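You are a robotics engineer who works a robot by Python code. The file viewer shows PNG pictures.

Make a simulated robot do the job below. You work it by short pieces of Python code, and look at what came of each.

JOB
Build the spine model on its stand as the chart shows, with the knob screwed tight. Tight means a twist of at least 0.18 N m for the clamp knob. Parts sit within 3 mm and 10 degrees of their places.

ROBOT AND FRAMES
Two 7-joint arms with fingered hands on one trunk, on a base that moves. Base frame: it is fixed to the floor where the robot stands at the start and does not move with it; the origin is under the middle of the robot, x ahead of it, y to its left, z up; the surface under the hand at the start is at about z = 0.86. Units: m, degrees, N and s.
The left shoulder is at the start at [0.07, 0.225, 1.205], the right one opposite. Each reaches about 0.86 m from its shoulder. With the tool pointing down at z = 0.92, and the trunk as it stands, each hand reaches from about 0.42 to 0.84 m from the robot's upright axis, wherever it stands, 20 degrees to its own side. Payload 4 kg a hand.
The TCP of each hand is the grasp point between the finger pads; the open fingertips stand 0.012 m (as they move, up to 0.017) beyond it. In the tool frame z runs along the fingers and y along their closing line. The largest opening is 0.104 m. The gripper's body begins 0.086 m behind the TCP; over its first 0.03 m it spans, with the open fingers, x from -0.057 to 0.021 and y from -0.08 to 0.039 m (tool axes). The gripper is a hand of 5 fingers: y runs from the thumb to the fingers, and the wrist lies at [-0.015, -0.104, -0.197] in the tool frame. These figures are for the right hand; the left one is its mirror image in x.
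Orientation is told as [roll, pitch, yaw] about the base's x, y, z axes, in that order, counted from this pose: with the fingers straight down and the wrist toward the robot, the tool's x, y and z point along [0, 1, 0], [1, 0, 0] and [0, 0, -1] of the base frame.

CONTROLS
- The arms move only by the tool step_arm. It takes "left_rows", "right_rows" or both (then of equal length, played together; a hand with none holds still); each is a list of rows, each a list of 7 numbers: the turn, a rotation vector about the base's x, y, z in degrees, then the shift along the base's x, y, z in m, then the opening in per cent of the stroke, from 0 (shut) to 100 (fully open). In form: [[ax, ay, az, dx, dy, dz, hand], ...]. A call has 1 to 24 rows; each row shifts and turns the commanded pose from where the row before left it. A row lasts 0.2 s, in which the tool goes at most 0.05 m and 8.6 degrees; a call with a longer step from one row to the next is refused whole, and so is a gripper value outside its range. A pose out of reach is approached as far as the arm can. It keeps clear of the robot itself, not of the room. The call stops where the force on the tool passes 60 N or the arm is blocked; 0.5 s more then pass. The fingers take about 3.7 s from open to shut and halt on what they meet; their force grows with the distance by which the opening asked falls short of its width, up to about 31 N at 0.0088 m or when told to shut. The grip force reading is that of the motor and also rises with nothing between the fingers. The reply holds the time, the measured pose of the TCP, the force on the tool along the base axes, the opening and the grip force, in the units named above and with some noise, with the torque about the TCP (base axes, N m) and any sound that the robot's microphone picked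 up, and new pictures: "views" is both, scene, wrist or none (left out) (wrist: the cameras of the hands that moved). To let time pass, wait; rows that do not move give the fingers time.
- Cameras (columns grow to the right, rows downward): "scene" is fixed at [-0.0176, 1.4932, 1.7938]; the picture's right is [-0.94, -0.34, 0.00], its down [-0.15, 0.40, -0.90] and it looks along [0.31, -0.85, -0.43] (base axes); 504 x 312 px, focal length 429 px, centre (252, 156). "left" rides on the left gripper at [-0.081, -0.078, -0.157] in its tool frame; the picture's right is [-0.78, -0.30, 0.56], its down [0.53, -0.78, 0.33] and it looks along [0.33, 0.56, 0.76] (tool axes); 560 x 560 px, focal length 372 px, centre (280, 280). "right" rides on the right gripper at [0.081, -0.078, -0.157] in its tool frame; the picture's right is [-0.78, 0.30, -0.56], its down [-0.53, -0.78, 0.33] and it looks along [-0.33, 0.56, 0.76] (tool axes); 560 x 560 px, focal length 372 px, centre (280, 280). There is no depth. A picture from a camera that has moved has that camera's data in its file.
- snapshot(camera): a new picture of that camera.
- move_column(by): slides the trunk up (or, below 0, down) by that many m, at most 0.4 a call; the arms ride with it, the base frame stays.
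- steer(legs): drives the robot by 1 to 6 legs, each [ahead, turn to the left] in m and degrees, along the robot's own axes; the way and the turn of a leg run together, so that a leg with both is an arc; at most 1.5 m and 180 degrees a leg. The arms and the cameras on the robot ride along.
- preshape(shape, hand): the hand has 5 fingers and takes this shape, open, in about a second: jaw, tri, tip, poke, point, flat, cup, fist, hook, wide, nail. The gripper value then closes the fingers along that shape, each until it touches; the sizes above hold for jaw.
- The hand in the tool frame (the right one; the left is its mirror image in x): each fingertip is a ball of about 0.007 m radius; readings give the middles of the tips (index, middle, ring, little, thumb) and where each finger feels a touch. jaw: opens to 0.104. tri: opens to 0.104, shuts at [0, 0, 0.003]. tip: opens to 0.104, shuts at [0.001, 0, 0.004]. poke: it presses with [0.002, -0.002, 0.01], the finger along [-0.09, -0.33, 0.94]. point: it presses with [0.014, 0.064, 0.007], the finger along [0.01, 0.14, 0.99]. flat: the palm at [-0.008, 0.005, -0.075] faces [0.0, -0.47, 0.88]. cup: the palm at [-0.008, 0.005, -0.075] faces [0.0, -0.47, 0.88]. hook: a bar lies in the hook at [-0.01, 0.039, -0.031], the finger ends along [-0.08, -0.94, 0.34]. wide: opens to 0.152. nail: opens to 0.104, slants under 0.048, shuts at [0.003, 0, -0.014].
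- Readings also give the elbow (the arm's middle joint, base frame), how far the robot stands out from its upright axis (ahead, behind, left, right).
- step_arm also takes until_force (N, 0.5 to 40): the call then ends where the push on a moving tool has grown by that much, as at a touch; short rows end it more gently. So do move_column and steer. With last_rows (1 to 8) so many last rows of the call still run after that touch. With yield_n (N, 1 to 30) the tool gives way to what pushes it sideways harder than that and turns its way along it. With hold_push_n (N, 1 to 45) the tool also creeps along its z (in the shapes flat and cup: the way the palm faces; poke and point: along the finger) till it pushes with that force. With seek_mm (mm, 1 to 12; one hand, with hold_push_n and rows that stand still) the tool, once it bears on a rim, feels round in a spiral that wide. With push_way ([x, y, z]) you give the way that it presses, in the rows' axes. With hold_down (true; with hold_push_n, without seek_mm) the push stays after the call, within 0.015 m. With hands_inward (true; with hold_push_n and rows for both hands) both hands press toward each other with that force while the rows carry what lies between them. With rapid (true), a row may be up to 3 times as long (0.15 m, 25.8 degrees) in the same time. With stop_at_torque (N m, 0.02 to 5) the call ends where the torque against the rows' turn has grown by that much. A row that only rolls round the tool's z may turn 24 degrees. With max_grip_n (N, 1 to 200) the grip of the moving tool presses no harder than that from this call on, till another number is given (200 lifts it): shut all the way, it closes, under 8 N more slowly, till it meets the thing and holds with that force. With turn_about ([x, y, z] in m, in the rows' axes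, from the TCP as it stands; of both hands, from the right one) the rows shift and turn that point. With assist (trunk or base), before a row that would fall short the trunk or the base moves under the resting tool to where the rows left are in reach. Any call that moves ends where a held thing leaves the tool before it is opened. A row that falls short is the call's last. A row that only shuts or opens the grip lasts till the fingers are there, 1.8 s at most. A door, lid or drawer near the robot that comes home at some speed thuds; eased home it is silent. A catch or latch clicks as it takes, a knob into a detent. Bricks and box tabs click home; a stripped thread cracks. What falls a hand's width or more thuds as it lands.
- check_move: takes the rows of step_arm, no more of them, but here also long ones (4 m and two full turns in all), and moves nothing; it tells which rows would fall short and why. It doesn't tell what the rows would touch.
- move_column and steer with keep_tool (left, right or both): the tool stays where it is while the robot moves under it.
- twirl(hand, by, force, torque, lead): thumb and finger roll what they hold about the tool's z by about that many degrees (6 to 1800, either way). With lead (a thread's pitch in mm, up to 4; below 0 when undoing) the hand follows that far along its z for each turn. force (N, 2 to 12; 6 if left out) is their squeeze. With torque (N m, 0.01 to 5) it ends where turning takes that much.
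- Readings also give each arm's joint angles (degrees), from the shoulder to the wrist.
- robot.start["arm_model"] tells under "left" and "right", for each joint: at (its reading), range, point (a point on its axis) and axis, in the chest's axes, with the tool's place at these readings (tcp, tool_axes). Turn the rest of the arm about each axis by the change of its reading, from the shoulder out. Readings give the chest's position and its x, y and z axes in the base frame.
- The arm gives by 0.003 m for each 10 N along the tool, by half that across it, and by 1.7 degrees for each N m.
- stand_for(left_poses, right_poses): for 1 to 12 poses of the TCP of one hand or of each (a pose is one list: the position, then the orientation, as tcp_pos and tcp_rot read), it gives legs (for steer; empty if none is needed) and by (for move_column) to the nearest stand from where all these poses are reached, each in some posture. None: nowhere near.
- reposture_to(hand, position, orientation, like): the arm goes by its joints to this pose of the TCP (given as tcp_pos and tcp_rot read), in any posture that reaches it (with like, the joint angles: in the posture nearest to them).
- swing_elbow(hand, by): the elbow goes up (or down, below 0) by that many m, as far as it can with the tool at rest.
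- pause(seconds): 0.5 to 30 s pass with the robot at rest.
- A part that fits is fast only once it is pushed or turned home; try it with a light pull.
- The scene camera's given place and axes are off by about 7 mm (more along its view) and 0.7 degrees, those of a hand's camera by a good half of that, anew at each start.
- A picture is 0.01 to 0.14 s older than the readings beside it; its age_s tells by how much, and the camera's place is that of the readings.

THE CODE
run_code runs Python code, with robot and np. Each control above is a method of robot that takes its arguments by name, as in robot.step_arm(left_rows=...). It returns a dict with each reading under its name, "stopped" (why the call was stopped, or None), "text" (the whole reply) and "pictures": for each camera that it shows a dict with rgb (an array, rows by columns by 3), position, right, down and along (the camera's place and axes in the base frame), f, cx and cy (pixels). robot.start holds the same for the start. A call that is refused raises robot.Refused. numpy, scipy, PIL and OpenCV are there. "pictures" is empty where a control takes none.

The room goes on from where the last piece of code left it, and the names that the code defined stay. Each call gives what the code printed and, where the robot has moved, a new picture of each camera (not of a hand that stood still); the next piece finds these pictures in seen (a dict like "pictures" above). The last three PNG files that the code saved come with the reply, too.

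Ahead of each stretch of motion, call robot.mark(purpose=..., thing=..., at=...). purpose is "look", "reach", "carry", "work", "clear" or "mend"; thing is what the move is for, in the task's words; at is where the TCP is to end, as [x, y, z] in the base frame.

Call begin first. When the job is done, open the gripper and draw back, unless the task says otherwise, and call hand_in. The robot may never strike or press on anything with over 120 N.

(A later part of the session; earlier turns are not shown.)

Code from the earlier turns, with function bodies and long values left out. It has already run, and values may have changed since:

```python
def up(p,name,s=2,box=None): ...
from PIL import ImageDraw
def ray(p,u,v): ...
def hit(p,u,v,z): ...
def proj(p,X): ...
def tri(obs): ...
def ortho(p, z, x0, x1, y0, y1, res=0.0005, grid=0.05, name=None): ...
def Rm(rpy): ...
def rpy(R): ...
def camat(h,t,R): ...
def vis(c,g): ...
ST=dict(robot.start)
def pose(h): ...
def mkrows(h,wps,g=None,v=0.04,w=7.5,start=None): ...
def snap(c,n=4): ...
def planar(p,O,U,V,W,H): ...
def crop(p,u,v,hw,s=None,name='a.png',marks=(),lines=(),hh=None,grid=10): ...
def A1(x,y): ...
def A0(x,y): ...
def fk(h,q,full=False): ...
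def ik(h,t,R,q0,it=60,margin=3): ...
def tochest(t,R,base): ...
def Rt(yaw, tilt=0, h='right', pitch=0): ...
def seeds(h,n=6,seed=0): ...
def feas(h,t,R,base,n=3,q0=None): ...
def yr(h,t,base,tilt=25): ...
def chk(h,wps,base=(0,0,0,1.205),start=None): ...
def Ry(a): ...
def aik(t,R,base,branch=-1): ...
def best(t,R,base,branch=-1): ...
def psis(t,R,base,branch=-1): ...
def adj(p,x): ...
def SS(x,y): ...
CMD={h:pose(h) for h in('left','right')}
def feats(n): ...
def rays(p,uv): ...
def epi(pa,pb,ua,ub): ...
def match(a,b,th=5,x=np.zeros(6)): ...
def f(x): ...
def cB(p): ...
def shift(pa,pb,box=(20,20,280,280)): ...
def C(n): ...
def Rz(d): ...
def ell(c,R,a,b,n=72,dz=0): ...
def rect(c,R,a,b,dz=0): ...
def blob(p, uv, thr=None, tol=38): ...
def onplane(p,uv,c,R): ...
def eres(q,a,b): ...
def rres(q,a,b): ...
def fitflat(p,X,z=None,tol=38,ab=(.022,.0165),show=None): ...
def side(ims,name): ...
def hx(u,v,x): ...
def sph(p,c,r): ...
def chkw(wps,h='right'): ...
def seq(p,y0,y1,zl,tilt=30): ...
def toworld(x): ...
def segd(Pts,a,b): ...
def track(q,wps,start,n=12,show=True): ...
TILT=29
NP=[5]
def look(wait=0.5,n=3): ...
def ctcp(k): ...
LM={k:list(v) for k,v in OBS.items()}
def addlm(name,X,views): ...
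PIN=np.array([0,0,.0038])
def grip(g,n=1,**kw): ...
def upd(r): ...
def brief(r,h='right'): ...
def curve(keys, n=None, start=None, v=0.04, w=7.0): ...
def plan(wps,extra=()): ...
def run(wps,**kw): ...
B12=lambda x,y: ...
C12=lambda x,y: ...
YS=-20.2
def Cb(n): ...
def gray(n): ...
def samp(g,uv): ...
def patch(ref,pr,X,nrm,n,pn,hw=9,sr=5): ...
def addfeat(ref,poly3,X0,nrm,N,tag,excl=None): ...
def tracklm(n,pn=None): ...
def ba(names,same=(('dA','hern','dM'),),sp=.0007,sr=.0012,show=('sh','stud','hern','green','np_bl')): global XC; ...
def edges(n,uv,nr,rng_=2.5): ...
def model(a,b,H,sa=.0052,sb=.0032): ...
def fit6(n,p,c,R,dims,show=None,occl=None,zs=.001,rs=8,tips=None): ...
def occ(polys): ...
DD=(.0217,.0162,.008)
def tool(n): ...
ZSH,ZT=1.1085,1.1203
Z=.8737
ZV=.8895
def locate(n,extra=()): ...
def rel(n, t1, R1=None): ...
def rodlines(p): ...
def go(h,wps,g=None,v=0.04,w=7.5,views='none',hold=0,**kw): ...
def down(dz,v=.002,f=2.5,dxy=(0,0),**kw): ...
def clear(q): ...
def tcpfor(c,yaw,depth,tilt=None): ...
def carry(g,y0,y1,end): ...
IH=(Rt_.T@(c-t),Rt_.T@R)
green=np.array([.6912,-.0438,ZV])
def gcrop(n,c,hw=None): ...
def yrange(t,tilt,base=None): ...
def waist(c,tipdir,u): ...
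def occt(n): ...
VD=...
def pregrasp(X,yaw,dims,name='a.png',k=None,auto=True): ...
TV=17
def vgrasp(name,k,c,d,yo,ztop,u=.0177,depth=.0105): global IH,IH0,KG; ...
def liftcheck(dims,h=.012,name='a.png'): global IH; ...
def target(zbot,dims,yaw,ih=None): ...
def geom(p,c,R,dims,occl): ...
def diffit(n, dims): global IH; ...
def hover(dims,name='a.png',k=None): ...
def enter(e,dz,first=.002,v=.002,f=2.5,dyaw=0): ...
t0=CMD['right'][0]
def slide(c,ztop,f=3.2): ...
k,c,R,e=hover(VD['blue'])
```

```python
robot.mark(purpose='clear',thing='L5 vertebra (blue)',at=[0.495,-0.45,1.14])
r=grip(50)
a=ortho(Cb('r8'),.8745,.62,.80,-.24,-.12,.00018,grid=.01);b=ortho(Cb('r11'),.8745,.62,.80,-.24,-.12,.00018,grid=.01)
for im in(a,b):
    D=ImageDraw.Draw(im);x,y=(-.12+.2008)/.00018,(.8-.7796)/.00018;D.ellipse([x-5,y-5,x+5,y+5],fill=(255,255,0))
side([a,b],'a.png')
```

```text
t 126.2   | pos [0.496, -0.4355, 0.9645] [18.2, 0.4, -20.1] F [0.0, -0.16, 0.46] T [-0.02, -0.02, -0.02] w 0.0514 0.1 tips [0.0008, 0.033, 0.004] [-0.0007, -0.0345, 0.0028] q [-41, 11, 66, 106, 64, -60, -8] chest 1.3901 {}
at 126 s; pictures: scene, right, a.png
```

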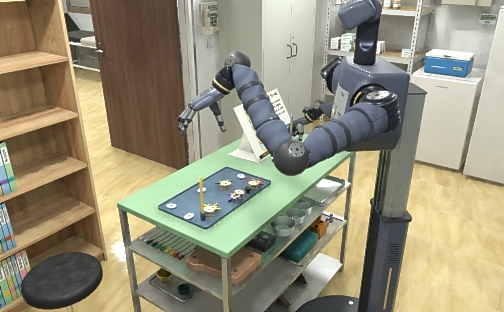

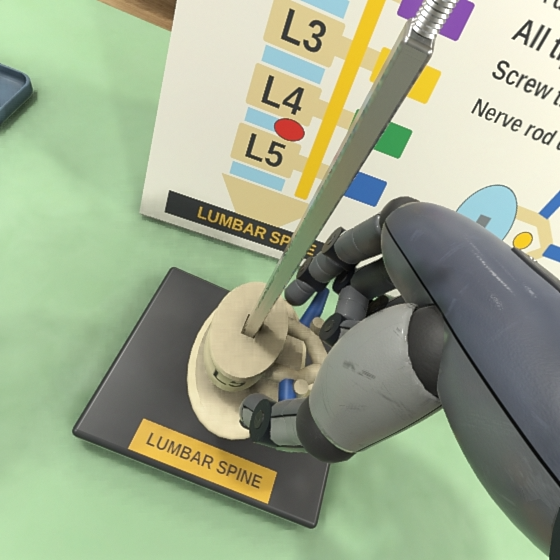

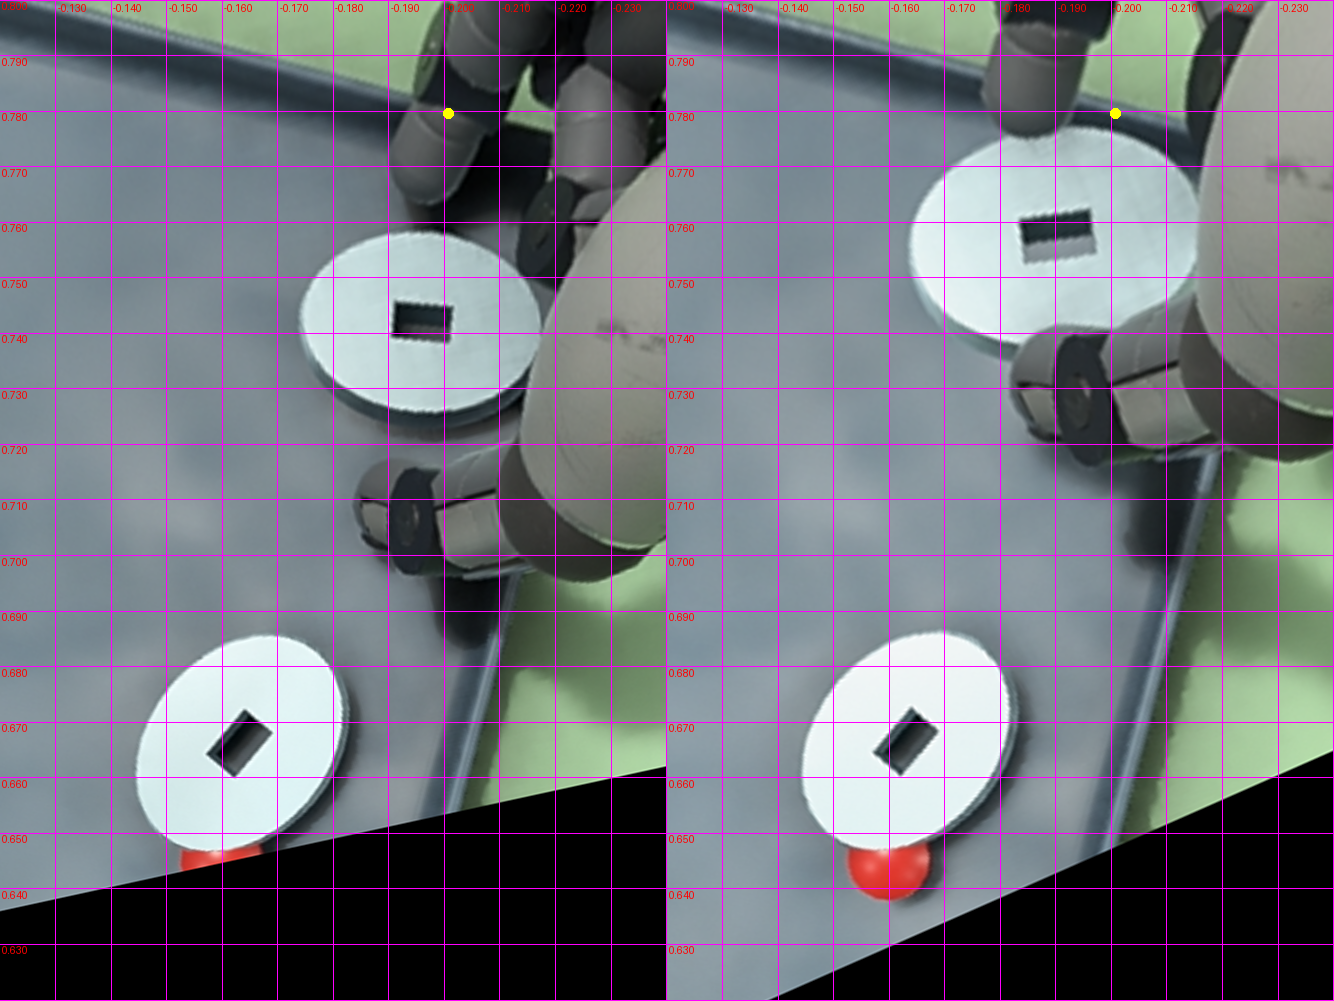

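```python
hern=np.array([.6668,-.1630,Z]);yh=48
def dtcp(c,y,z=.8775):
    g=np.array(c)-Rt(y,TILT)@PIN+Rz(y)@[.001,0,0];g[2]=z;return g
g=dtcp(hern,yh);t0,Rc=CMD['right']
w0=[(t0+[0,-.001,.012],Rc)]
wp=w0+curve([(t0+[-.002,-.008,.06],-20,18),([.52,-.44,1.142],-12,20),([.60,-.35,1.135],8,24),([.66,-.19,1.02],40,28),(g+[0,0,.028],yh,TILT)],start=w0[-1])
plan(wp,[(g,Rt(yh,TILT))])
```

```text
rows 19 ok True end [  5.  41.   1.  61.  91. -68. -49.] margin [ 16.  34.  64.  28.  71.  37. 123.] {'rod': 0.034, 'chart': 0.034, 'nerve': 0.45, 'cam': 0.057, 'h_rod': 0.003, 'h_chart': 0.082, 'h_nerve': 0.349}
every row is in reach
at 126 s; pictures: scene
```

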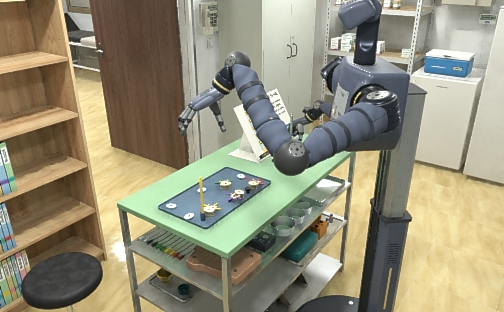

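```python
wp=w0+curve([(t0+[-.002,-.008,.06],-20,18),([.498,-.455,1.125],-17,19),([.545,-.42,1.158],-8,21),([.61,-.31,1.135],12,24),([.66,-.18,1.02],40,28),(g+[0,0,.028],yh,TILT)],start=w0[-1])
plan(wp,[(g,Rt(yh,TILT))])
robot.mark(purpose='reach',thing='disc with the red bulge',at=g.round(3).tolist())
r=run([(a,b,50 if i<4 else 40) for i,(a,b) in enumerate(wp)])
k,c,R,d,yo=pregrasp(hern,139.7,DD)
```

```text
rows 20 ok True end [  5.  42.  -0.  61.  93. -67. -50.] margin [ 15.  34.  63.  29.  70.  37. 122.] {'rod': 0.034, 'chart': 0.034, 'nerve': 0.45, 'cam': 0.057, 'h_rod': 0.016, 'h_chart': 0.082, 'h_nerve': 0.349}
every row is in reach
t 130.7   | pos [0.6714, -0.1621, 0.9055] [29.2, 0.1, 47.8] F [-1.0, 1.3, 0.2] T [0.04, -0.02, 0.03] w 0.0421 0.1 tips [-0.0006, 0.028, 0.0046] [0.0004, -0.0297, 0.0038] q [3, 42, 5, 66, 89, -71, -44] chest 1.3913 {}
r37 tcp read [ 0.6716 -0.1621  0.9058] by camera [ 0.6699 -0.1622  0.9078] [29.1023  0.1885 47.8477] cmd [ 0.6688 -0.1635  0.9055] [29.  0. 48.] F [0.02, -0.14, 0.04]
fit r37 c [ 0.6659 -0.163   0.8753] rpy [  0.1   0.  139.6] normal [0.001 0.001 1.   ] n 97 mad 0.11
a.png origin 215 316 scale 8
offset mm along/across pinch [-2.9  0.8  0. ] yaw diff 1.7 depth -29.5
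at 131 s; pictures: scene, right, a.png
```

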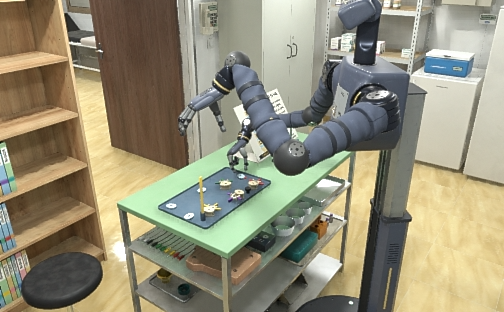

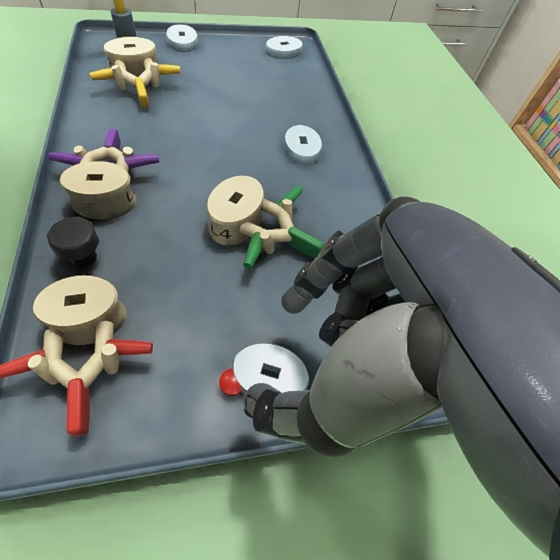

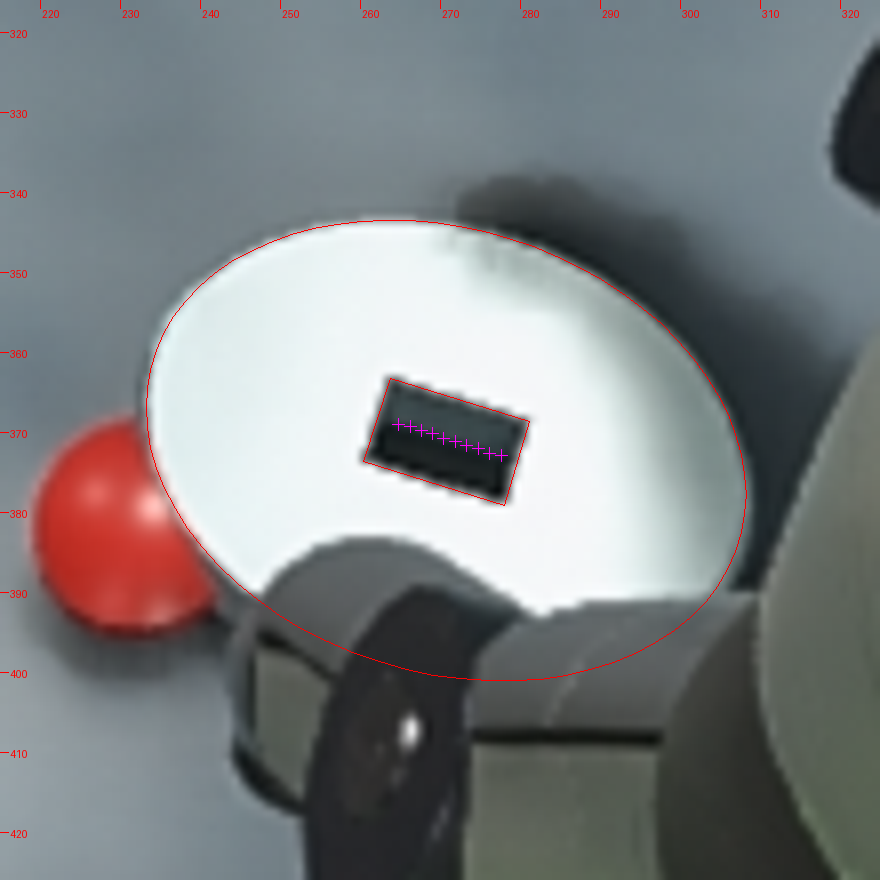

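```python
g2=g+[-.0012,.0003,0]
r=go('right',[(g2+[0,0,.016],Rt(48.8,TILT),None,.006),(g2+[0,0,.003],None,None,.004)],until_force=2.5)
k,c,R,d,yo=pregrasp(hern,139.7,DD)
```

```text
t 132.9   | pos [0.6687, -0.164, 0.8807] [29.1, 0.3, 48.8] F [0.5, -0.3, 0.3] T [0.01, 0.04, 0.01] w 0.0421 0.1 tips [-0.0006, 0.028, 0.0046] [0.0004, -0.0297, 0.0038] q [5, 40, 4, 61, 88, -71, -50] chest 1.3913 {}
r38 tcp read [ 0.669  -0.1641  0.8804] by camera [ 0.6679 -0.1636  0.8811] [29.1429  0.0957 48.8401] cmd [ 0.6676 -0.1632  0.8805] [29.   0.  48.8] F [-0.04, 0.0, -0.05]
fit r38 c [ 0.6661 -0.163   0.8741] rpy [  0.2   0.  140. ] normal [0.002 0.003 1.   ] n 126 mad 0.15
a.png origin 222 295 scale 8
offset mm along/across pinch [-0.3  0.1  0. ] yaw diff 1.1 depth -4.0
at 133 s; pictures: scene, right, a.png
```

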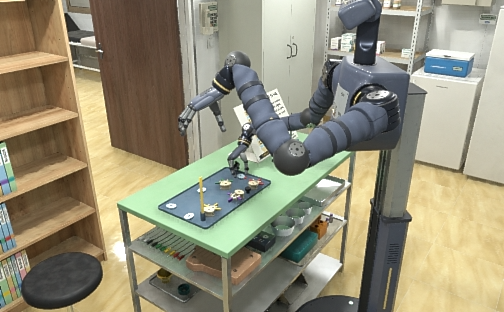

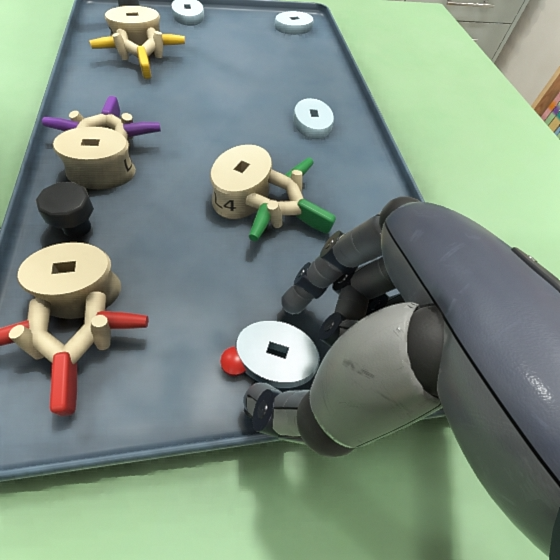

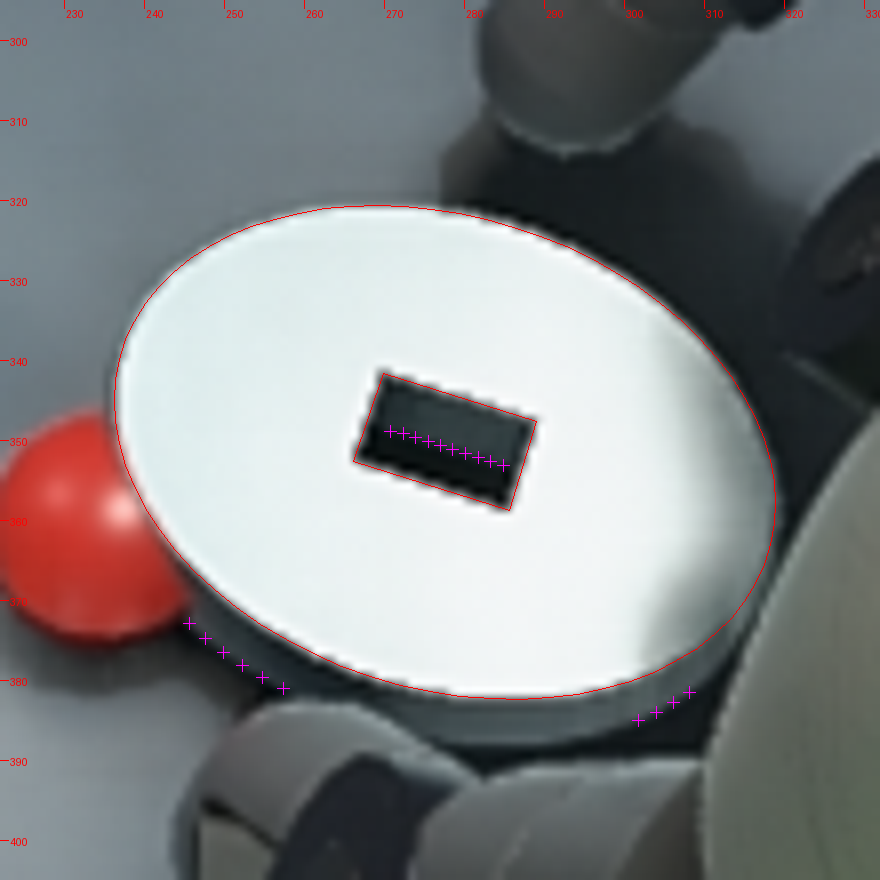

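```python
def dgrasp(X,yo,dz=.0037,dxy=(0,0)):
    global IH,IH0,KG
    r=down(dz,v=.001,f=2.0,dxy=dxy)
    r=grip(0,2,max_grip_n=5)
    k1=look(0);k1,c,R,d,yo=pregrasp(X,yo,DD,None,k=k1)
    t,Rt_=tool(k1);IH=IH0=(Rt_.T@(c-t),Rt_.T@R);KG=k1
    tc=ST.get('right_touch');return bool(tc and tc[0] and tc[4])
if dgrasp(hern,139.7):
    robot.mark(purpose='carry',thing='disc with the red bulge',at=[0.502,-0.417,0.984])
    liftcheck(DD)
```

```text
t 134.6   | pos [0.6673, -0.1635, 0.877] [29.1, 0.3, 48.8] F [0.2, -0.4, 1.4] T [0.01, 0.05, -0.02] w 0.0421 0.1 tips [-0.0006, 0.028, 0.0046] [0.0004, -0.0297, 0.0038] q [5, 39, 4, 60, 88, -71, -50] chest 1.3913 {'right_touch': [None, None, None, None, [-0.0049, -0.031, 0.0115]]}
t 136.1   | pos [0.6674, -0.1635, 0.8775] [29.1, 0.3, 48.8] F [-0.14, -0.22, 0.53] T [-0.01, -0.04, -0.02] w 0.0261 4.6 tips [0.0006, 0.0211, 0.0038] [-0.0008, -0.0229, 0.0022] q [5, 39, 4, 60, 88, -71, -50] chest 1.3913 {'right_touch': [[-0.0012, 0.0163, 0.0041], None, None, None, [-0.001, -0.0173, 0.004]]}
r39 tcp read [ 0.6674 -0.1635  0.8775] by camera [ 0.6679 -0.1628  0.8776] [29.204   0.1051 48.9359] cmd [ 0.6676 -0.1632  0.8768] [29.   0.  48.8] F [-0.14, -0.22, 0.53]
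fit r39 c [ 0.6669 -0.1629  0.8741] rpy [  0.1   0.  139.5] normal [0.001 0.002 1.   ] n 91 mad 0.12
offset mm along/across pinch [-0.3 -1.   0. ] yaw diff 0.6 depth -0.5
t 137.0   | pos [0.6671, -0.1646, 0.8889] [29.1, 0.3, 48.8] F [0.2, -0.5, 0.9] T [-0.03, 0.02, 0.0] w 0.0291 4.9 tips [0.0006, 0.0211, 0.0038] [-0.0008, -0.0229, 0.0022] q [4, 40, 4, 63, 88, -71, -48] chest 1.3913 {'right_touch': [[-0.0013, 0.0163, 0.0032], None, None, None, [-0.0015, -0.0178, 0.0045]]}
r40 tcp read [ 0.667  -0.1647  0.8886] by camera [ 0.6666 -0.1643  0.8901] [29.1357  0.1106 48.8866] cmd [ 0.6676 -0.1632  0.8888] [29.   0.  48.8] F [-0.28, 0.15, -0.18]
t 137.6   | pos [0.667, -0.1647, 0.8886] [29.1, 0.3, 48.8] F [-0.28, 0.15, -0.18] T [0.0, -0.01, 0.02] w 0.0291 4.8 tips [0.0006, 0.0211, 0.0038] [-0.0008, -0.0229, 0.0022] q [4, 40, 4, 63, 88, -71, -48] chest 1.3913 {'right_touch': [[-0.0005, 0.016, 0.0033], None, None, None, [-0.0022, -0.0184, 0.005]]}
fit r40 c [ 0.6657 -0.1648  0.8869] rpy [ -1.8   0.3 139.1] normal [-0.025 -0.021  0.999] n 88 mad 0.1
IH [-0.0013 -0.001   0.003 ] [-0.0011 -0.0007  0.0034]
at 138 s; pictures: scene, right, a.png
```

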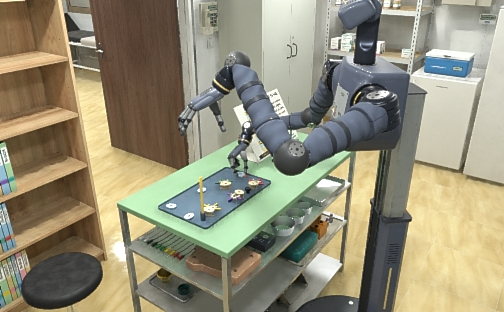

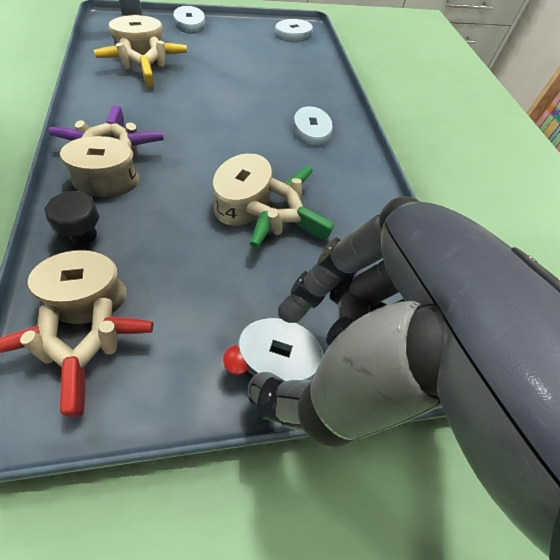

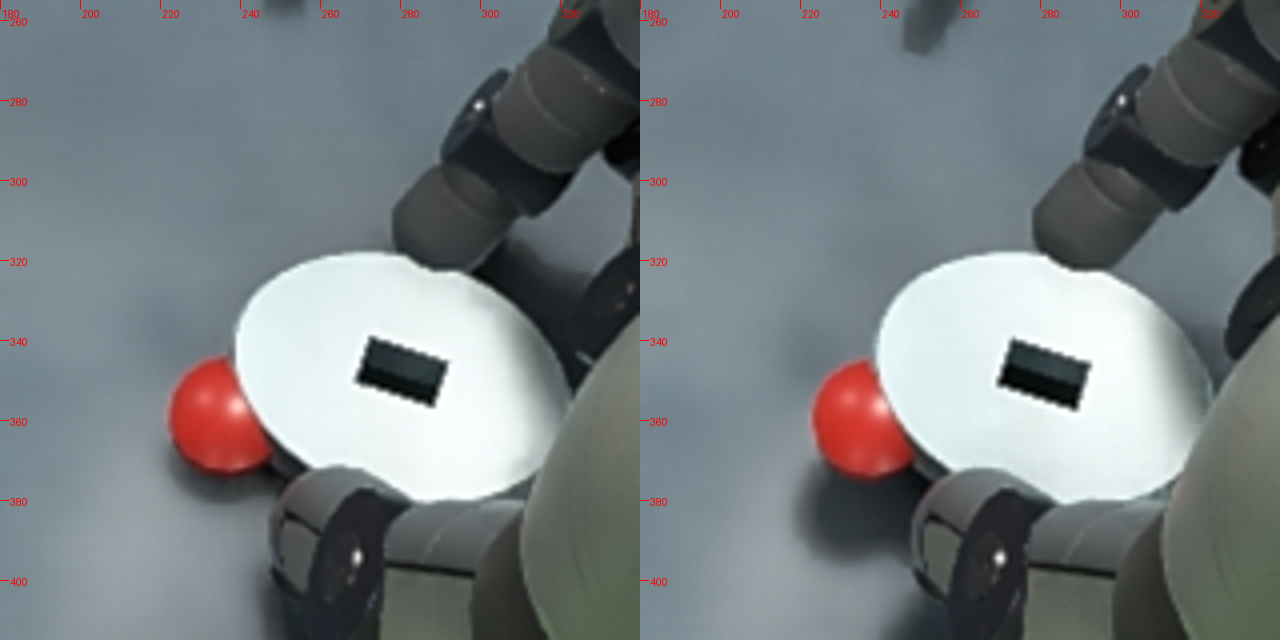

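```python
def tail(tg,Rg,a):return [(tg+np.array(a)*s,Rg) for s in(.4,.12,0)]
tg,Rg=target(ZT+.005,DD,YS+180,(IH[0],IH0[1]));e=rpy(Rg);print(tg,e)
t0=CMD['right'][0];a=np.array([.008,.008,.012])
wp=curve([(t0+[0,.003,.04],49,TILT),([.655,-.175,1.05],52,TILT),([.60,-.29,1.15],60,TILT),(tg+a,e[2],e[0],e[1])])+tail(tg,Rg,a)
plan(wp,[(tg-[0,0,.16],Rg)])
```

```text
[ 0.5027 -0.4167  1.1366] [29.2174 -0.0035 69.2471]
rows 18 ok True end [ -34.   54.   37.   63.  103. -101.  -80.] margin [19. 64. 82. 53. 52.  1. 92.] {'rod': 0.042, 'chart': 0.042, 'nerve': 0.446, 'cam': 0.059, 'h_rod': 0.011, 'h_chart': 0.086, 'h_nerve': 0.346}
every row is in reach
at 138 s; pictures: scene
```

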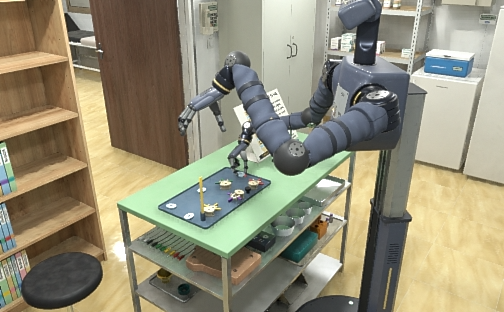

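```python
r=run(wp);k,c,R,e=hover(DD)
```

```text
t 141.6   | pos [0.5024, -0.4175, 1.1365] [29.0, 0.2, 69.0] F [0.5, -0.1, 0.1] T [0.01, 0.01, -0.02] w 0.0298 5.3 tips [0.0006, 0.0211, 0.0038] [0.001, -0.0235, 0.003] q [-48, 56, 65, 80, 110, -114, -61] chest 1.3908 {'right_touch': [[-0.0001, 0.0161, 0.004], None, None, None, [-0.001, -0.017, 0.0046]]}
r41 tcp read [ 0.5026 -0.4177  1.1364] by camera [ 0.5025 -0.4184  1.1364] [29.13    0.2955 69.0553] cmd [ 0.5027 -0.4167  1.1366] [29.2174 -0.0035 69.2471] F [0.21, -0.19, -0.35]
locate r41 19 dx [-0.6 -0.7 -1.1 -0.8 -0.6  0.6] mad 0.07 tool [ 0.5017 -0.4185  1.1375] [29.16  0.35 69.04]
in-hand change mm [-0.  -0.8 -0.8] deg [-1.2 -1.   0.2] n 82 bottom pts 11
bottom-stud mm [-1.1 -0.5  4.9] in stand axes [-0.8 -0.9  4.9] top [-0.7 -1.  12.9] rpy to stand [  -0.8   -0.9 -180. ] top z 1.1332
at 142 s; pictures: scene, right, a.png
```

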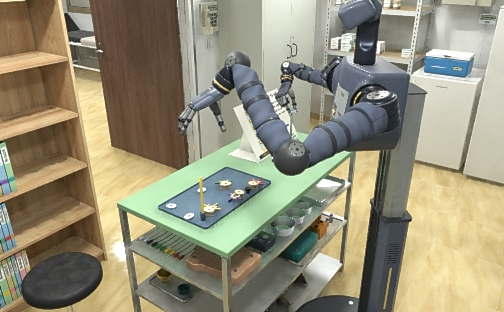

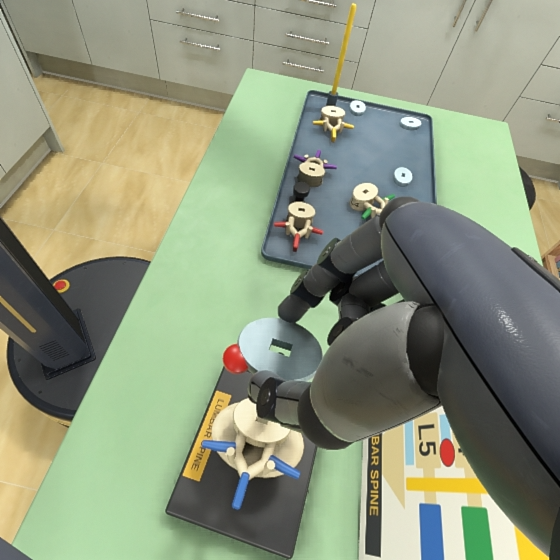

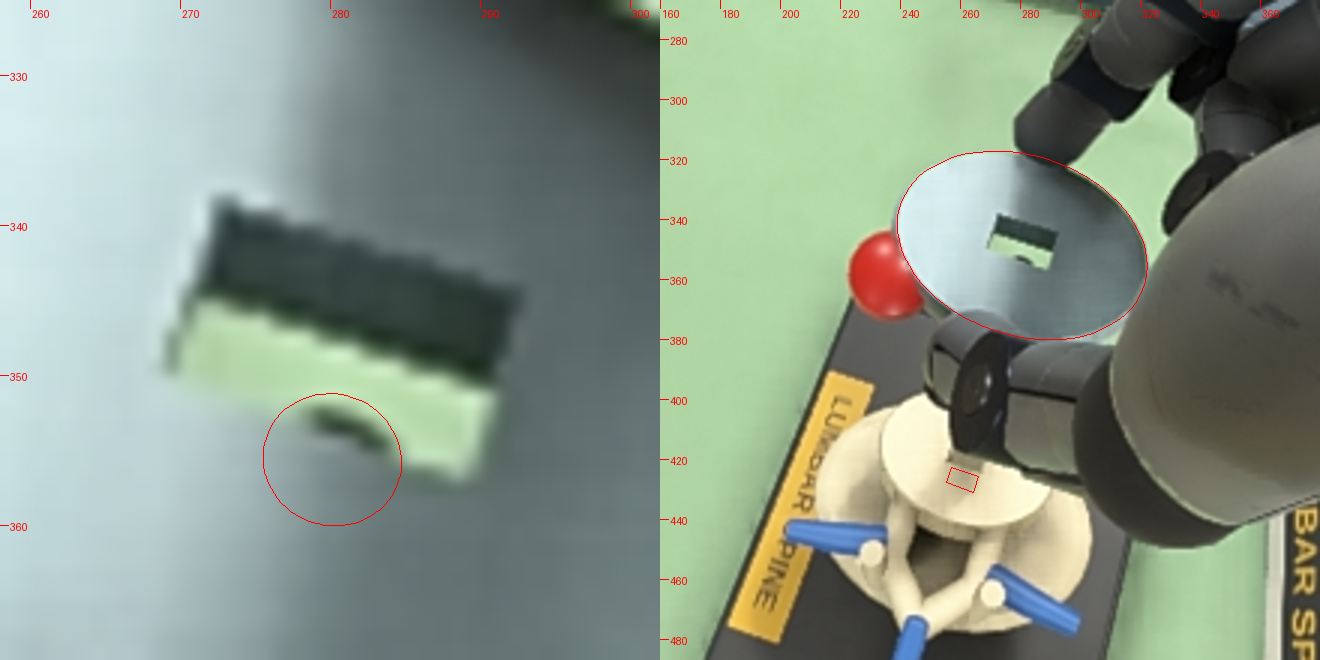

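```python
r=enter(e*.8,.0135)
k,c,R,e=hover(DD)
```

```text
t 143.9   | pos [0.503, -0.4159, 1.124] [29.0, 0.2, 69.0] F [0.3, 0.4, 0.7] T [0.04, 0.03, 0.01] w 0.0298 4.7 tips [0.0006, 0.0211, 0.0038] [0.001, -0.0235, 0.003] q [-47, 56, 63, 79, 109, -113, -62] chest 1.3908 {'right_touch': [[-0.0004, 0.0158, 0.0036], None, None, None, [-0.0015, -0.0163, 0.0041]]}
r42 tcp read [ 0.5029 -0.416   1.124 ] by camera [ 0.5034 -0.4173  1.1245] [29.0472  0.2668 69.0286] cmd [ 0.5036 -0.4163  1.1231] [29.2174 -0.0035 69.2471] F [-0.06, 0.15, 0.27]
locate r42 18 dx [-0.3 -0.2  0.1 -0.8 -0.6  0.2] mad 0.08 tool [ 0.503  -0.4172  1.1244] [29.07  0.32 69.03]
in-hand change mm [-0.1 -0.2 -0.3] deg [-0.1 -2.3  1.5] n 78 bottom pts 6
bottom-stud mm [-0.   0.1 -7.7] in stand axes [-0.   0.1 -7.7] top [0.3 0.1 0.3] rpy to stand [   0.2   -2.2 -178.8] top z 1.1206
at 144 s; pictures: scene, right, a.png
```

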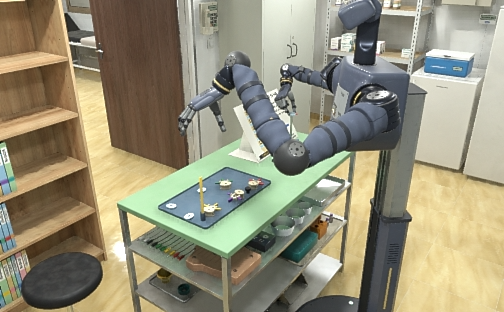

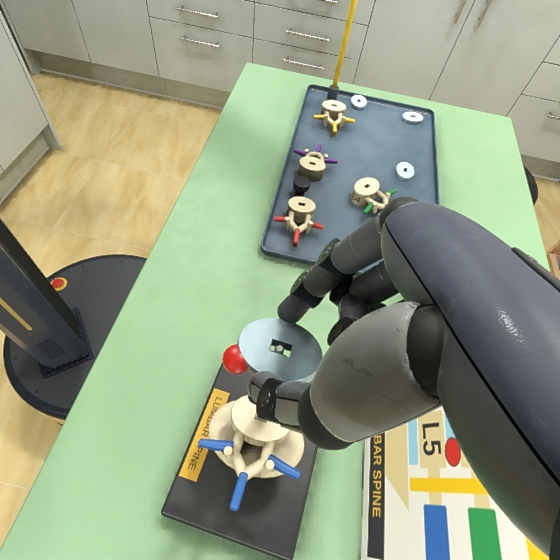

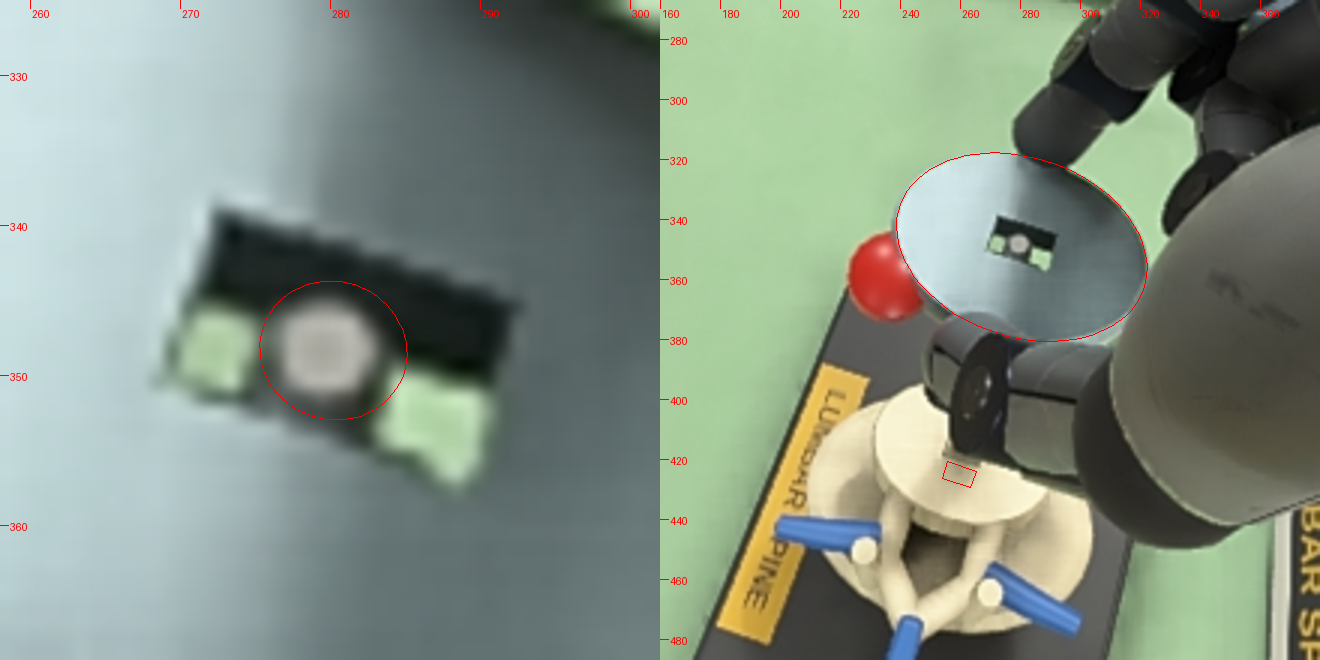

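```python
def thread(c,ztop,dxy=(0,0),slow=.012):
    t0=CMD['right'][0]+[dxy[0],dxy[1],0];dz=c[2]-ztop
    wps=[(t0-[0,0,.002],None,None,.003),(t0-[0,0,slow],None,None,.002)]
    if dz-.004>slow+.002:wps.append((t0-[0,0,dz-.004],None,None,.011 if dz>.07 else .005))
    wps.append((t0-[0,0,dz+.004],None,None,.0016))
    return go('right',wps,until_force=3)
r=thread(c,.9795,(-.0006,0))
k,c,R,e=hover(DD);brief(ST)
```

```text
t 152.0 STOP: stopped in row 22 (right hand): the force on the tool changed by as much as was asked; the commanded pose now  | pos [0.5034, -0.416, 0.9836] [29.1, 0.4, 69.1] F [-0.4, 0.5, 1.2] T [-0.02, -0.01, 0.02] w 0.0307 5.7 tips [0.0005, 0.0194, 0.0046] [0.0, -0.0235, 0.0035] q [-35, 54, 39, 64, 102, -101, -79] chest 1.3912 {'right_touch': [[-0.0001, 0.0157, 0.0031], None, None, None, [-0.0008, -0.0183, 0.0037]], 'stopped in row 22 (right hand)': "the force on the tool changed by as much as was asked; the commanded pose now lies on the row's line, as far along as the tool got"}
r43 tcp read [ 0.5033 -0.416   0.9836] by camera [ 0.5028 -0.4166  0.9846] [29.1758  0.3599 69.1104] cmd [ 0.503  -0.4163  0.9836] [29.2174 -0.0035 69.2471] F [0.04, 0.11, 1.39]
locate r43 13 dx [ 0.4  0.5 -0.6  0.1  0.6  0.8] mad 0.16 tool [ 0.5033 -0.4174  0.9849] [29.18  0.35 69.05]
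in-hand change mm [-0.1  0.2  0.2] deg [-0.6  0.3 -1.3] n 68 bottom pts 10
bottom-stud mm [   0.4   -0.5 -146.7] in stand axes [   0.5   -0.3 -146.7] top [   0.5   -0.3 -138.7] rpy to stand [ -0.2   0.3 178.5] top z 0.9816
t 152.5   | pos [0.5033, -0.416, 0.9836] [29.1, 0.4, 69.1] F [0.04, 0.11, 1.39] T [0.02, 0.03, -0.05] w 0.0307 5.4 tips [0.0005, 0.0194, 0.0046] [0.0, -0.0235, 0.0035] q [-35, 54, 39, 64, 102, -101, -79] chest 1.3913 {'right_touch': [[0.0002, 0.0156, 0.0028], None, None, None, [-0.0009, -0.0178, 0.0029]]}
at 153 s; pictures: scene, right, a.png
```

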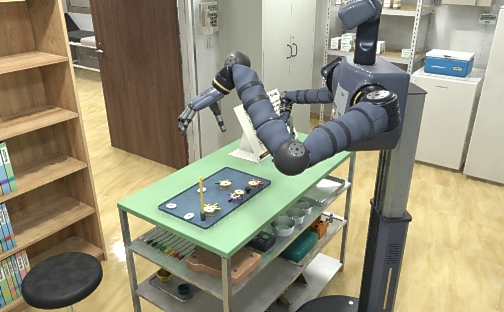

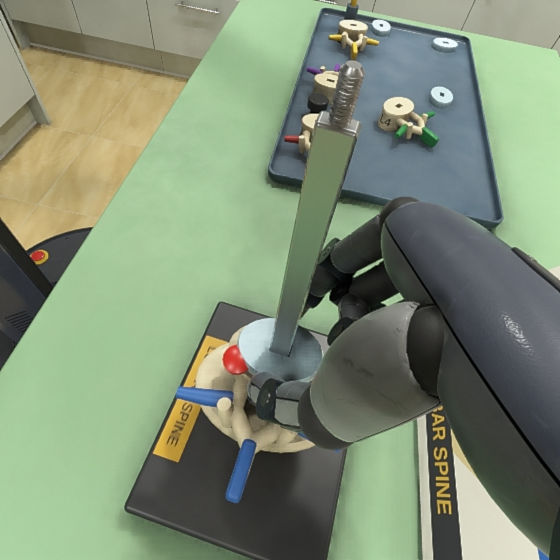

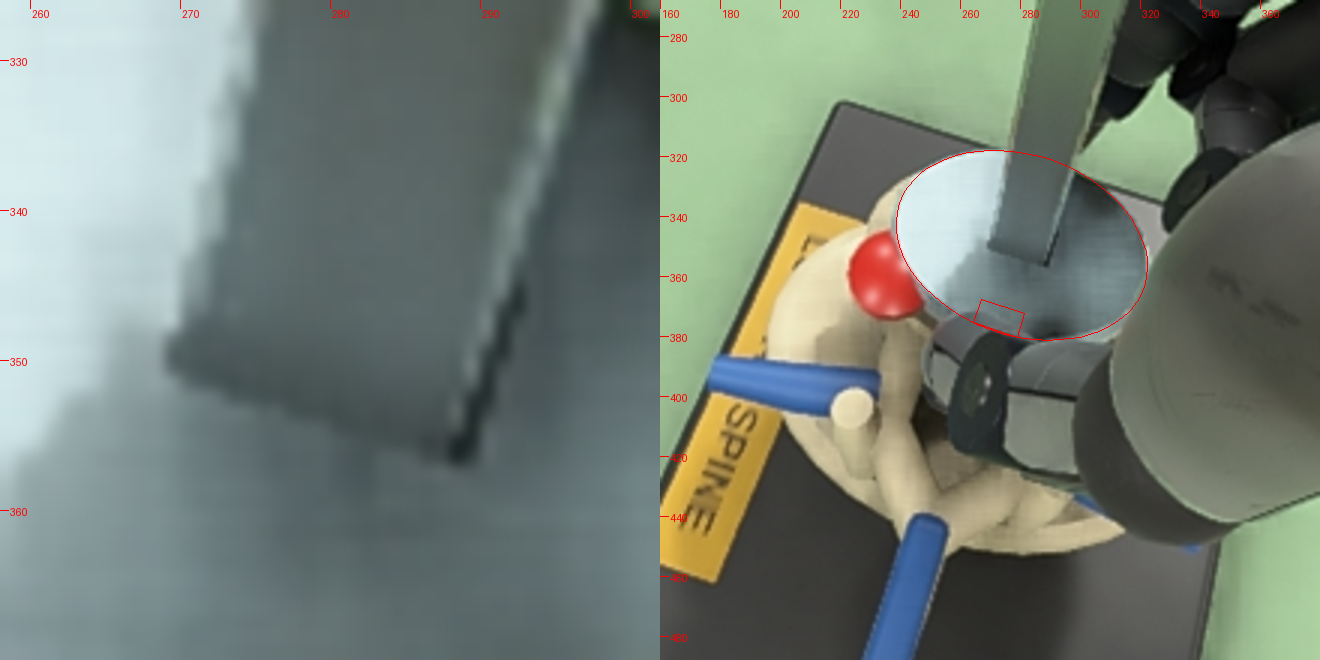

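```python
robot.mark(purpose='clear',thing='disc with the red bulge',at=[0.545,-0.435,1.06])
r=grip(42)
tipdir=-51;g=tcpfor(waist(green,tipdir,.0177),tipdir+90,.0105,TV);t0,Rc=CMD['right']
w0=[(t0+[.001,0,.01],Rc)]
wp=w0+curve([([.545,-.435,1.06],66,TILT),([.60,-.33,1.11],58,26),([.675,-.12,1.04],44,20),(g+[0,0,.042],tipdir+90,TV)],start=w0[-1])+[(g+[0,0,.034],Rt(tipdir+90,TV)),(g+[0,0,.031],Rt(tipdir+90,TV))]
plan(wp,[(g,Rt(tipdir+90,TV))])
```

```text
t 154.0   | pos [0.5039, -0.4157, 0.9836] [29.1, 0.4, 68.9] F [0.0, 0.29, 0.43] T [-0.03, 0.01, 0.01] w 0.0439 0.0 tips [-0.0003, 0.0284, 0.0045] [-0.0004, -0.0304, 0.0034] q [-35, 54, 39, 64, 102, -101, -79] chest 1.3912 {}
rows 20 ok True end [  9.  41. -17.  77.  70. -45. -17.] margin [30. 64. 99. 45. 56.  8. 93.] {'rod': 0.065, 'chart': 0.122, 'nerve': 0.326, 'cam': 0.061, 'h_rod': 0.016, 'h_chart': 0.098, 'h_nerve': 0.252}
every row is in reach
at 154 s; pictures: scene, right
```

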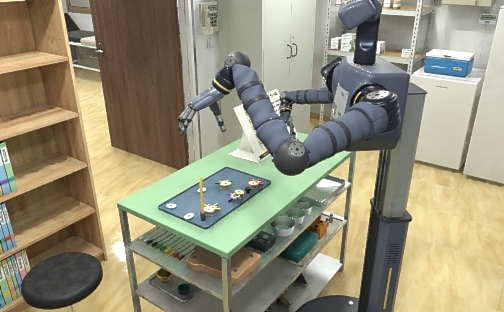

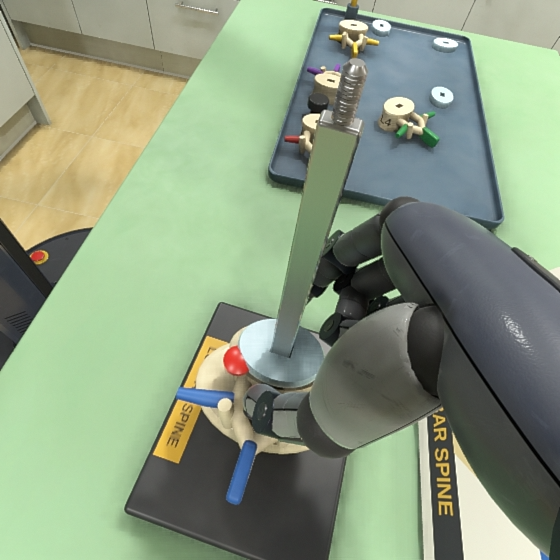

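```python
robot.mark(purpose='reach',thing='L4 vertebra (green)',at=g.round(3).tolist())
r=run([(a,b,42 if i<3 else 50) for i,(a,b) in enumerate(wp)])
k,c,R,d,yo=pregrasp(green,tipdir+90,VD['green'])
```

```text
t 158.5   | pos [0.7052, -0.0587, 0.9173] [17.1, 0.3, 39.3] F [-0.1, 0.9, -1.1] T [-0.01, 0.02, 0.02] w 0.0504 0.0 tips [0.0004, 0.0322, 0.0038] [0.0001, -0.0325, 0.0032] q [10, 48, -22, 83, 72, -45, -10] chest 1.3916 {}
r44 tcp read [ 0.7048 -0.0586  0.9174] by camera [ 0.7046 -0.0577  0.9175] [17.1466  0.2438 39.1365] cmd [ 0.703  -0.0584  0.9136] [17.  0. 39.] F [0.2, -0.02, 0.13]
fit r44 c [ 0.6915 -0.0445  0.8913] rpy [ 0.1  0.6 39.4] normal [0.009 0.005 1.   ] n 146 mad 0.23
a.png origin 161 274 scale 7
offset mm along/across pinch [-1.4 17.5  0. ] yaw diff 0.3 depth -22.8
at 159 s; pictures: scene, right, a.png
```

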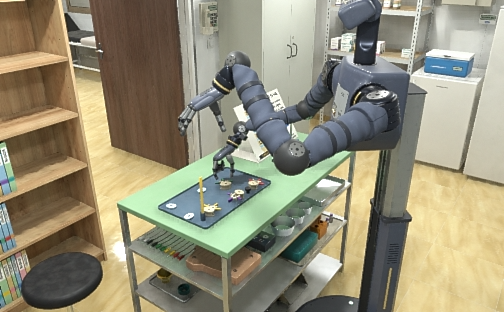

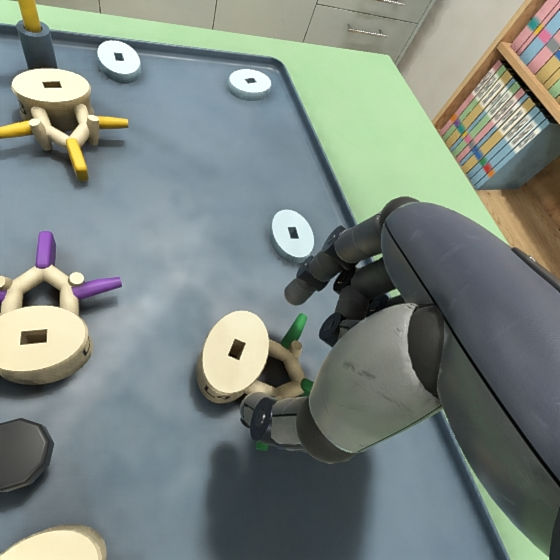

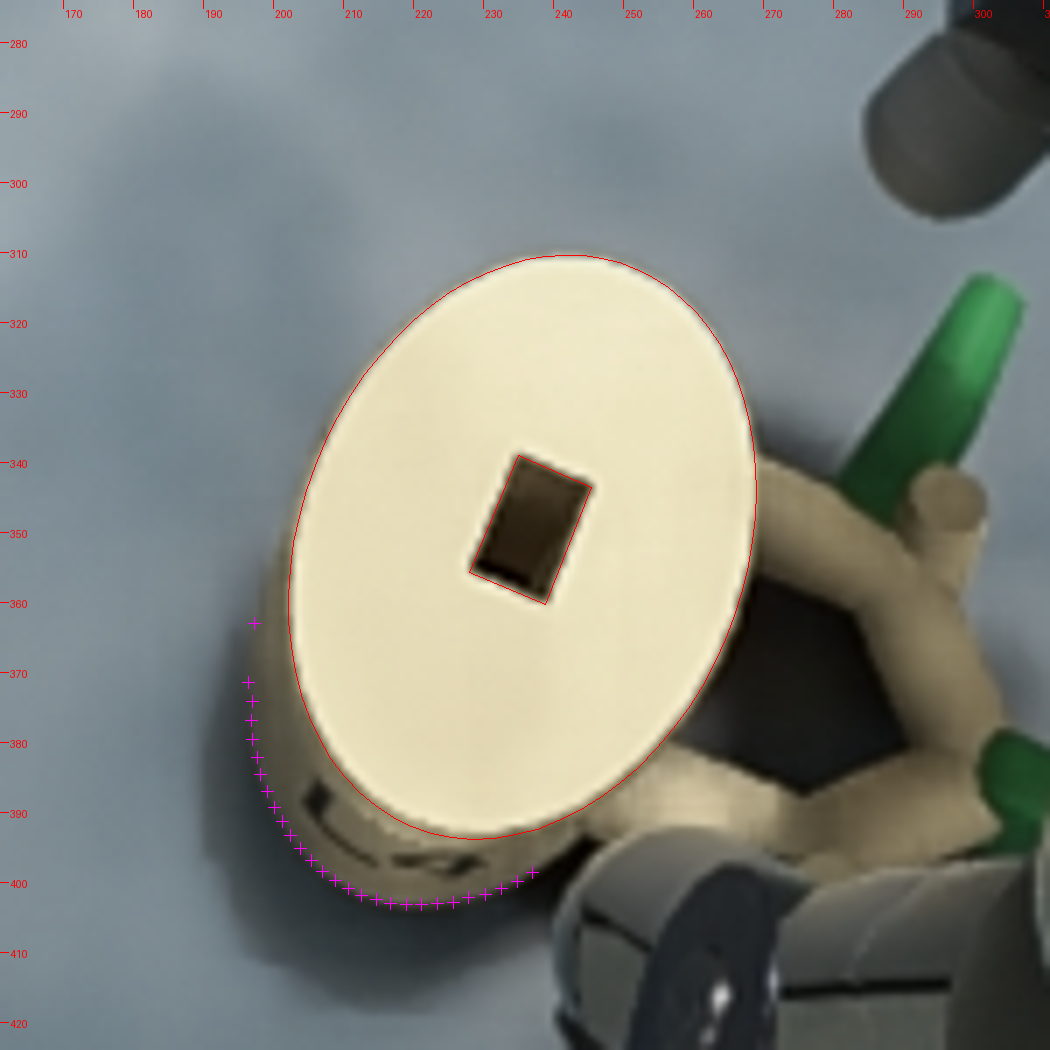

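```python
if vgrasp('green',k,c,d,yo,ZV):
    robot.mark(purpose='carry',thing='L4 vertebra (green)',at=[0.496,-0.435,0.997])
    liftcheck(VD['green'])
    diffit('r%d'%(NP[0]-1),VD['green'])
    tg,Rg=target(ZT+.005,VD['green'],YS,(IH[0],IH0[1]));e=rpy(Rg);print(tg,e)
    t0=CMD['right'][0];a=np.array([.012,.002,.01])
    wp=curve([(t0+[0,-.003,.04],38,TV),([.67,-.17,1.06],15,TV),([.60,-.35,1.155],-8,TV),(tg+a,e[2],e[0],e[1])])+tail(tg,Rg,a)
    plan(wp,[(tg-[0,0,.15],Rg)])
```

```text
t 160.6   | pos [0.7036, -0.0591, 0.8828] [17.1, 0.3, 39.3] F [-0.3, 0.7, -0.3] T [-0.01, 0.0, -0.02] w 0.0504 0.0 tips [0.0004, 0.0322, 0.0038] [0.0001, -0.0325, 0.0032] q [10, 45, -22, 77, 74, -42, -16] chest 1.3916 {}
r45 tcp read [ 0.7038 -0.0591  0.8825] by camera [ 0.7017 -0.0588  0.8838] [17.2054  0.1634 39.1687] cmd [ 0.703  -0.0587  0.8826] [17.      0.     39.2794] F [-0.04, -0.03, 0.25]
fit r45 c [ 0.6894 -0.0439  0.8902] rpy [ 0.1  0.7 39.4] normal [0.01  0.006 1.   ] n 149 mad 0.24
offset mm along/across pinch [ 0.2 18.3  0. ] yaw diff 0.3 depth 9.9
t 163.0   | pos [0.704, -0.0591, 0.8828] [17.1, 0.3, 39.3] F [-0.16, 0.03, 0.42] T [0.02, 0.0, -0.01] w 0.0295 3.2 tips [0.0001, 0.0225, 0.0042] [-0.0005, -0.0245, 0.003] q [10, 45, -22, 77, 74, -42, -16] chest 1.3916 {'right_touch': [[0.0002, 0.0172, 0.0048], None, None, None, [0.0001, -0.0179, 0.0036]]}
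r46 tcp read [ 0.704  -0.0591  0.8828] by camera [ 0.7019 -0.0588  0.884 ] [17.1996  0.1562 39.1631] cmd [ 0.703  -0.0587  0.8826] [17.      0.     39.2794] F [-0.16, 0.03, 0.42]
fit r46 c [ 0.6891 -0.0452  0.8903] rpy [ 0.1  0.6 40.4] normal [0.009 0.004 1.   ] n 133 mad 0.26
offset mm along/across pinch [-0.9 17.6  0. ] yaw diff 1.2 depth 9.7
t 163.9   | pos [0.7019, -0.0595, 0.8953] [17.1, 0.3, 39.3] F [-0.1, -0.6, 0.1] T [-0.03, -0.03, 0.0] w 0.0306 3.2 tips [0.0001, 0.0225, 0.0042] [-0.0005, -0.0245, 0.003] q [10, 46, -22, 80, 73, -43, -13] chest 1.3916 {'right_touch': [[-0.0003, 0.017, 0.0046], None, None, None, [0.0002, -0.018, 0.0037]]}
r47 tcp read [ 0.7018 -0.0595  0.8958] by camera [ 0.7028 -0.0587  0.8971] [17.1456  0.1706 39.241 ] cmd [ 0.703  -0.0587  0.8946] [17.      0.     39.2794] F [-0.23, 0.2, -0.69]
t 164.4   | pos [0.7018, -0.0595, 0.8958] [17.1, 0.3, 39.3] F [-0.23, 0.2, -0.69] T [-0.02, -0.01, 0.01] w 0.0306 3.2 tips [0.0001, 0.0225, 0.0042] [-0.0005, -0.0245, 0.003] q [10, 46, -22, 80, 73, -43, -13] chest 1.3916 {'right_touch': [[0.001, 0.017, 0.0051], None, None, None, [-0.0003, -0.0183, 0.003]]}
fit r47 c [ 0.6902 -0.0447  0.9018] rpy [-2.9  2.1 40. ] normal [-0.005  0.062  0.998] n 133 mad 0.11
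IH [ 0.0194 -0.0009  0.001 ] [ 0.0197 -0.0014 -0.0005]
in-hand change mm [ 0.   0.2 -1. ] deg [-3.   0.3 -0.3] n 122 bottom pts 23
[ 0.4965 -0.4355  1.1441] [ 17.066   -0.4141 -21.388 ]
rows 20 ok True end [-50.  14.  63. 111.  65. -54.   2.] margin [  6.  37.  64.  21.  88.  46. 139.] {'rod': 0.06, 'chart': 0.163, 'nerve': 0.326, 'cam': 0.061, 'h_rod': 0.017, 'h_chart': 0.119, 'h_nerve': 0.253}
every row is in reach
at 164 s; pictures: scene, right, a.png
```

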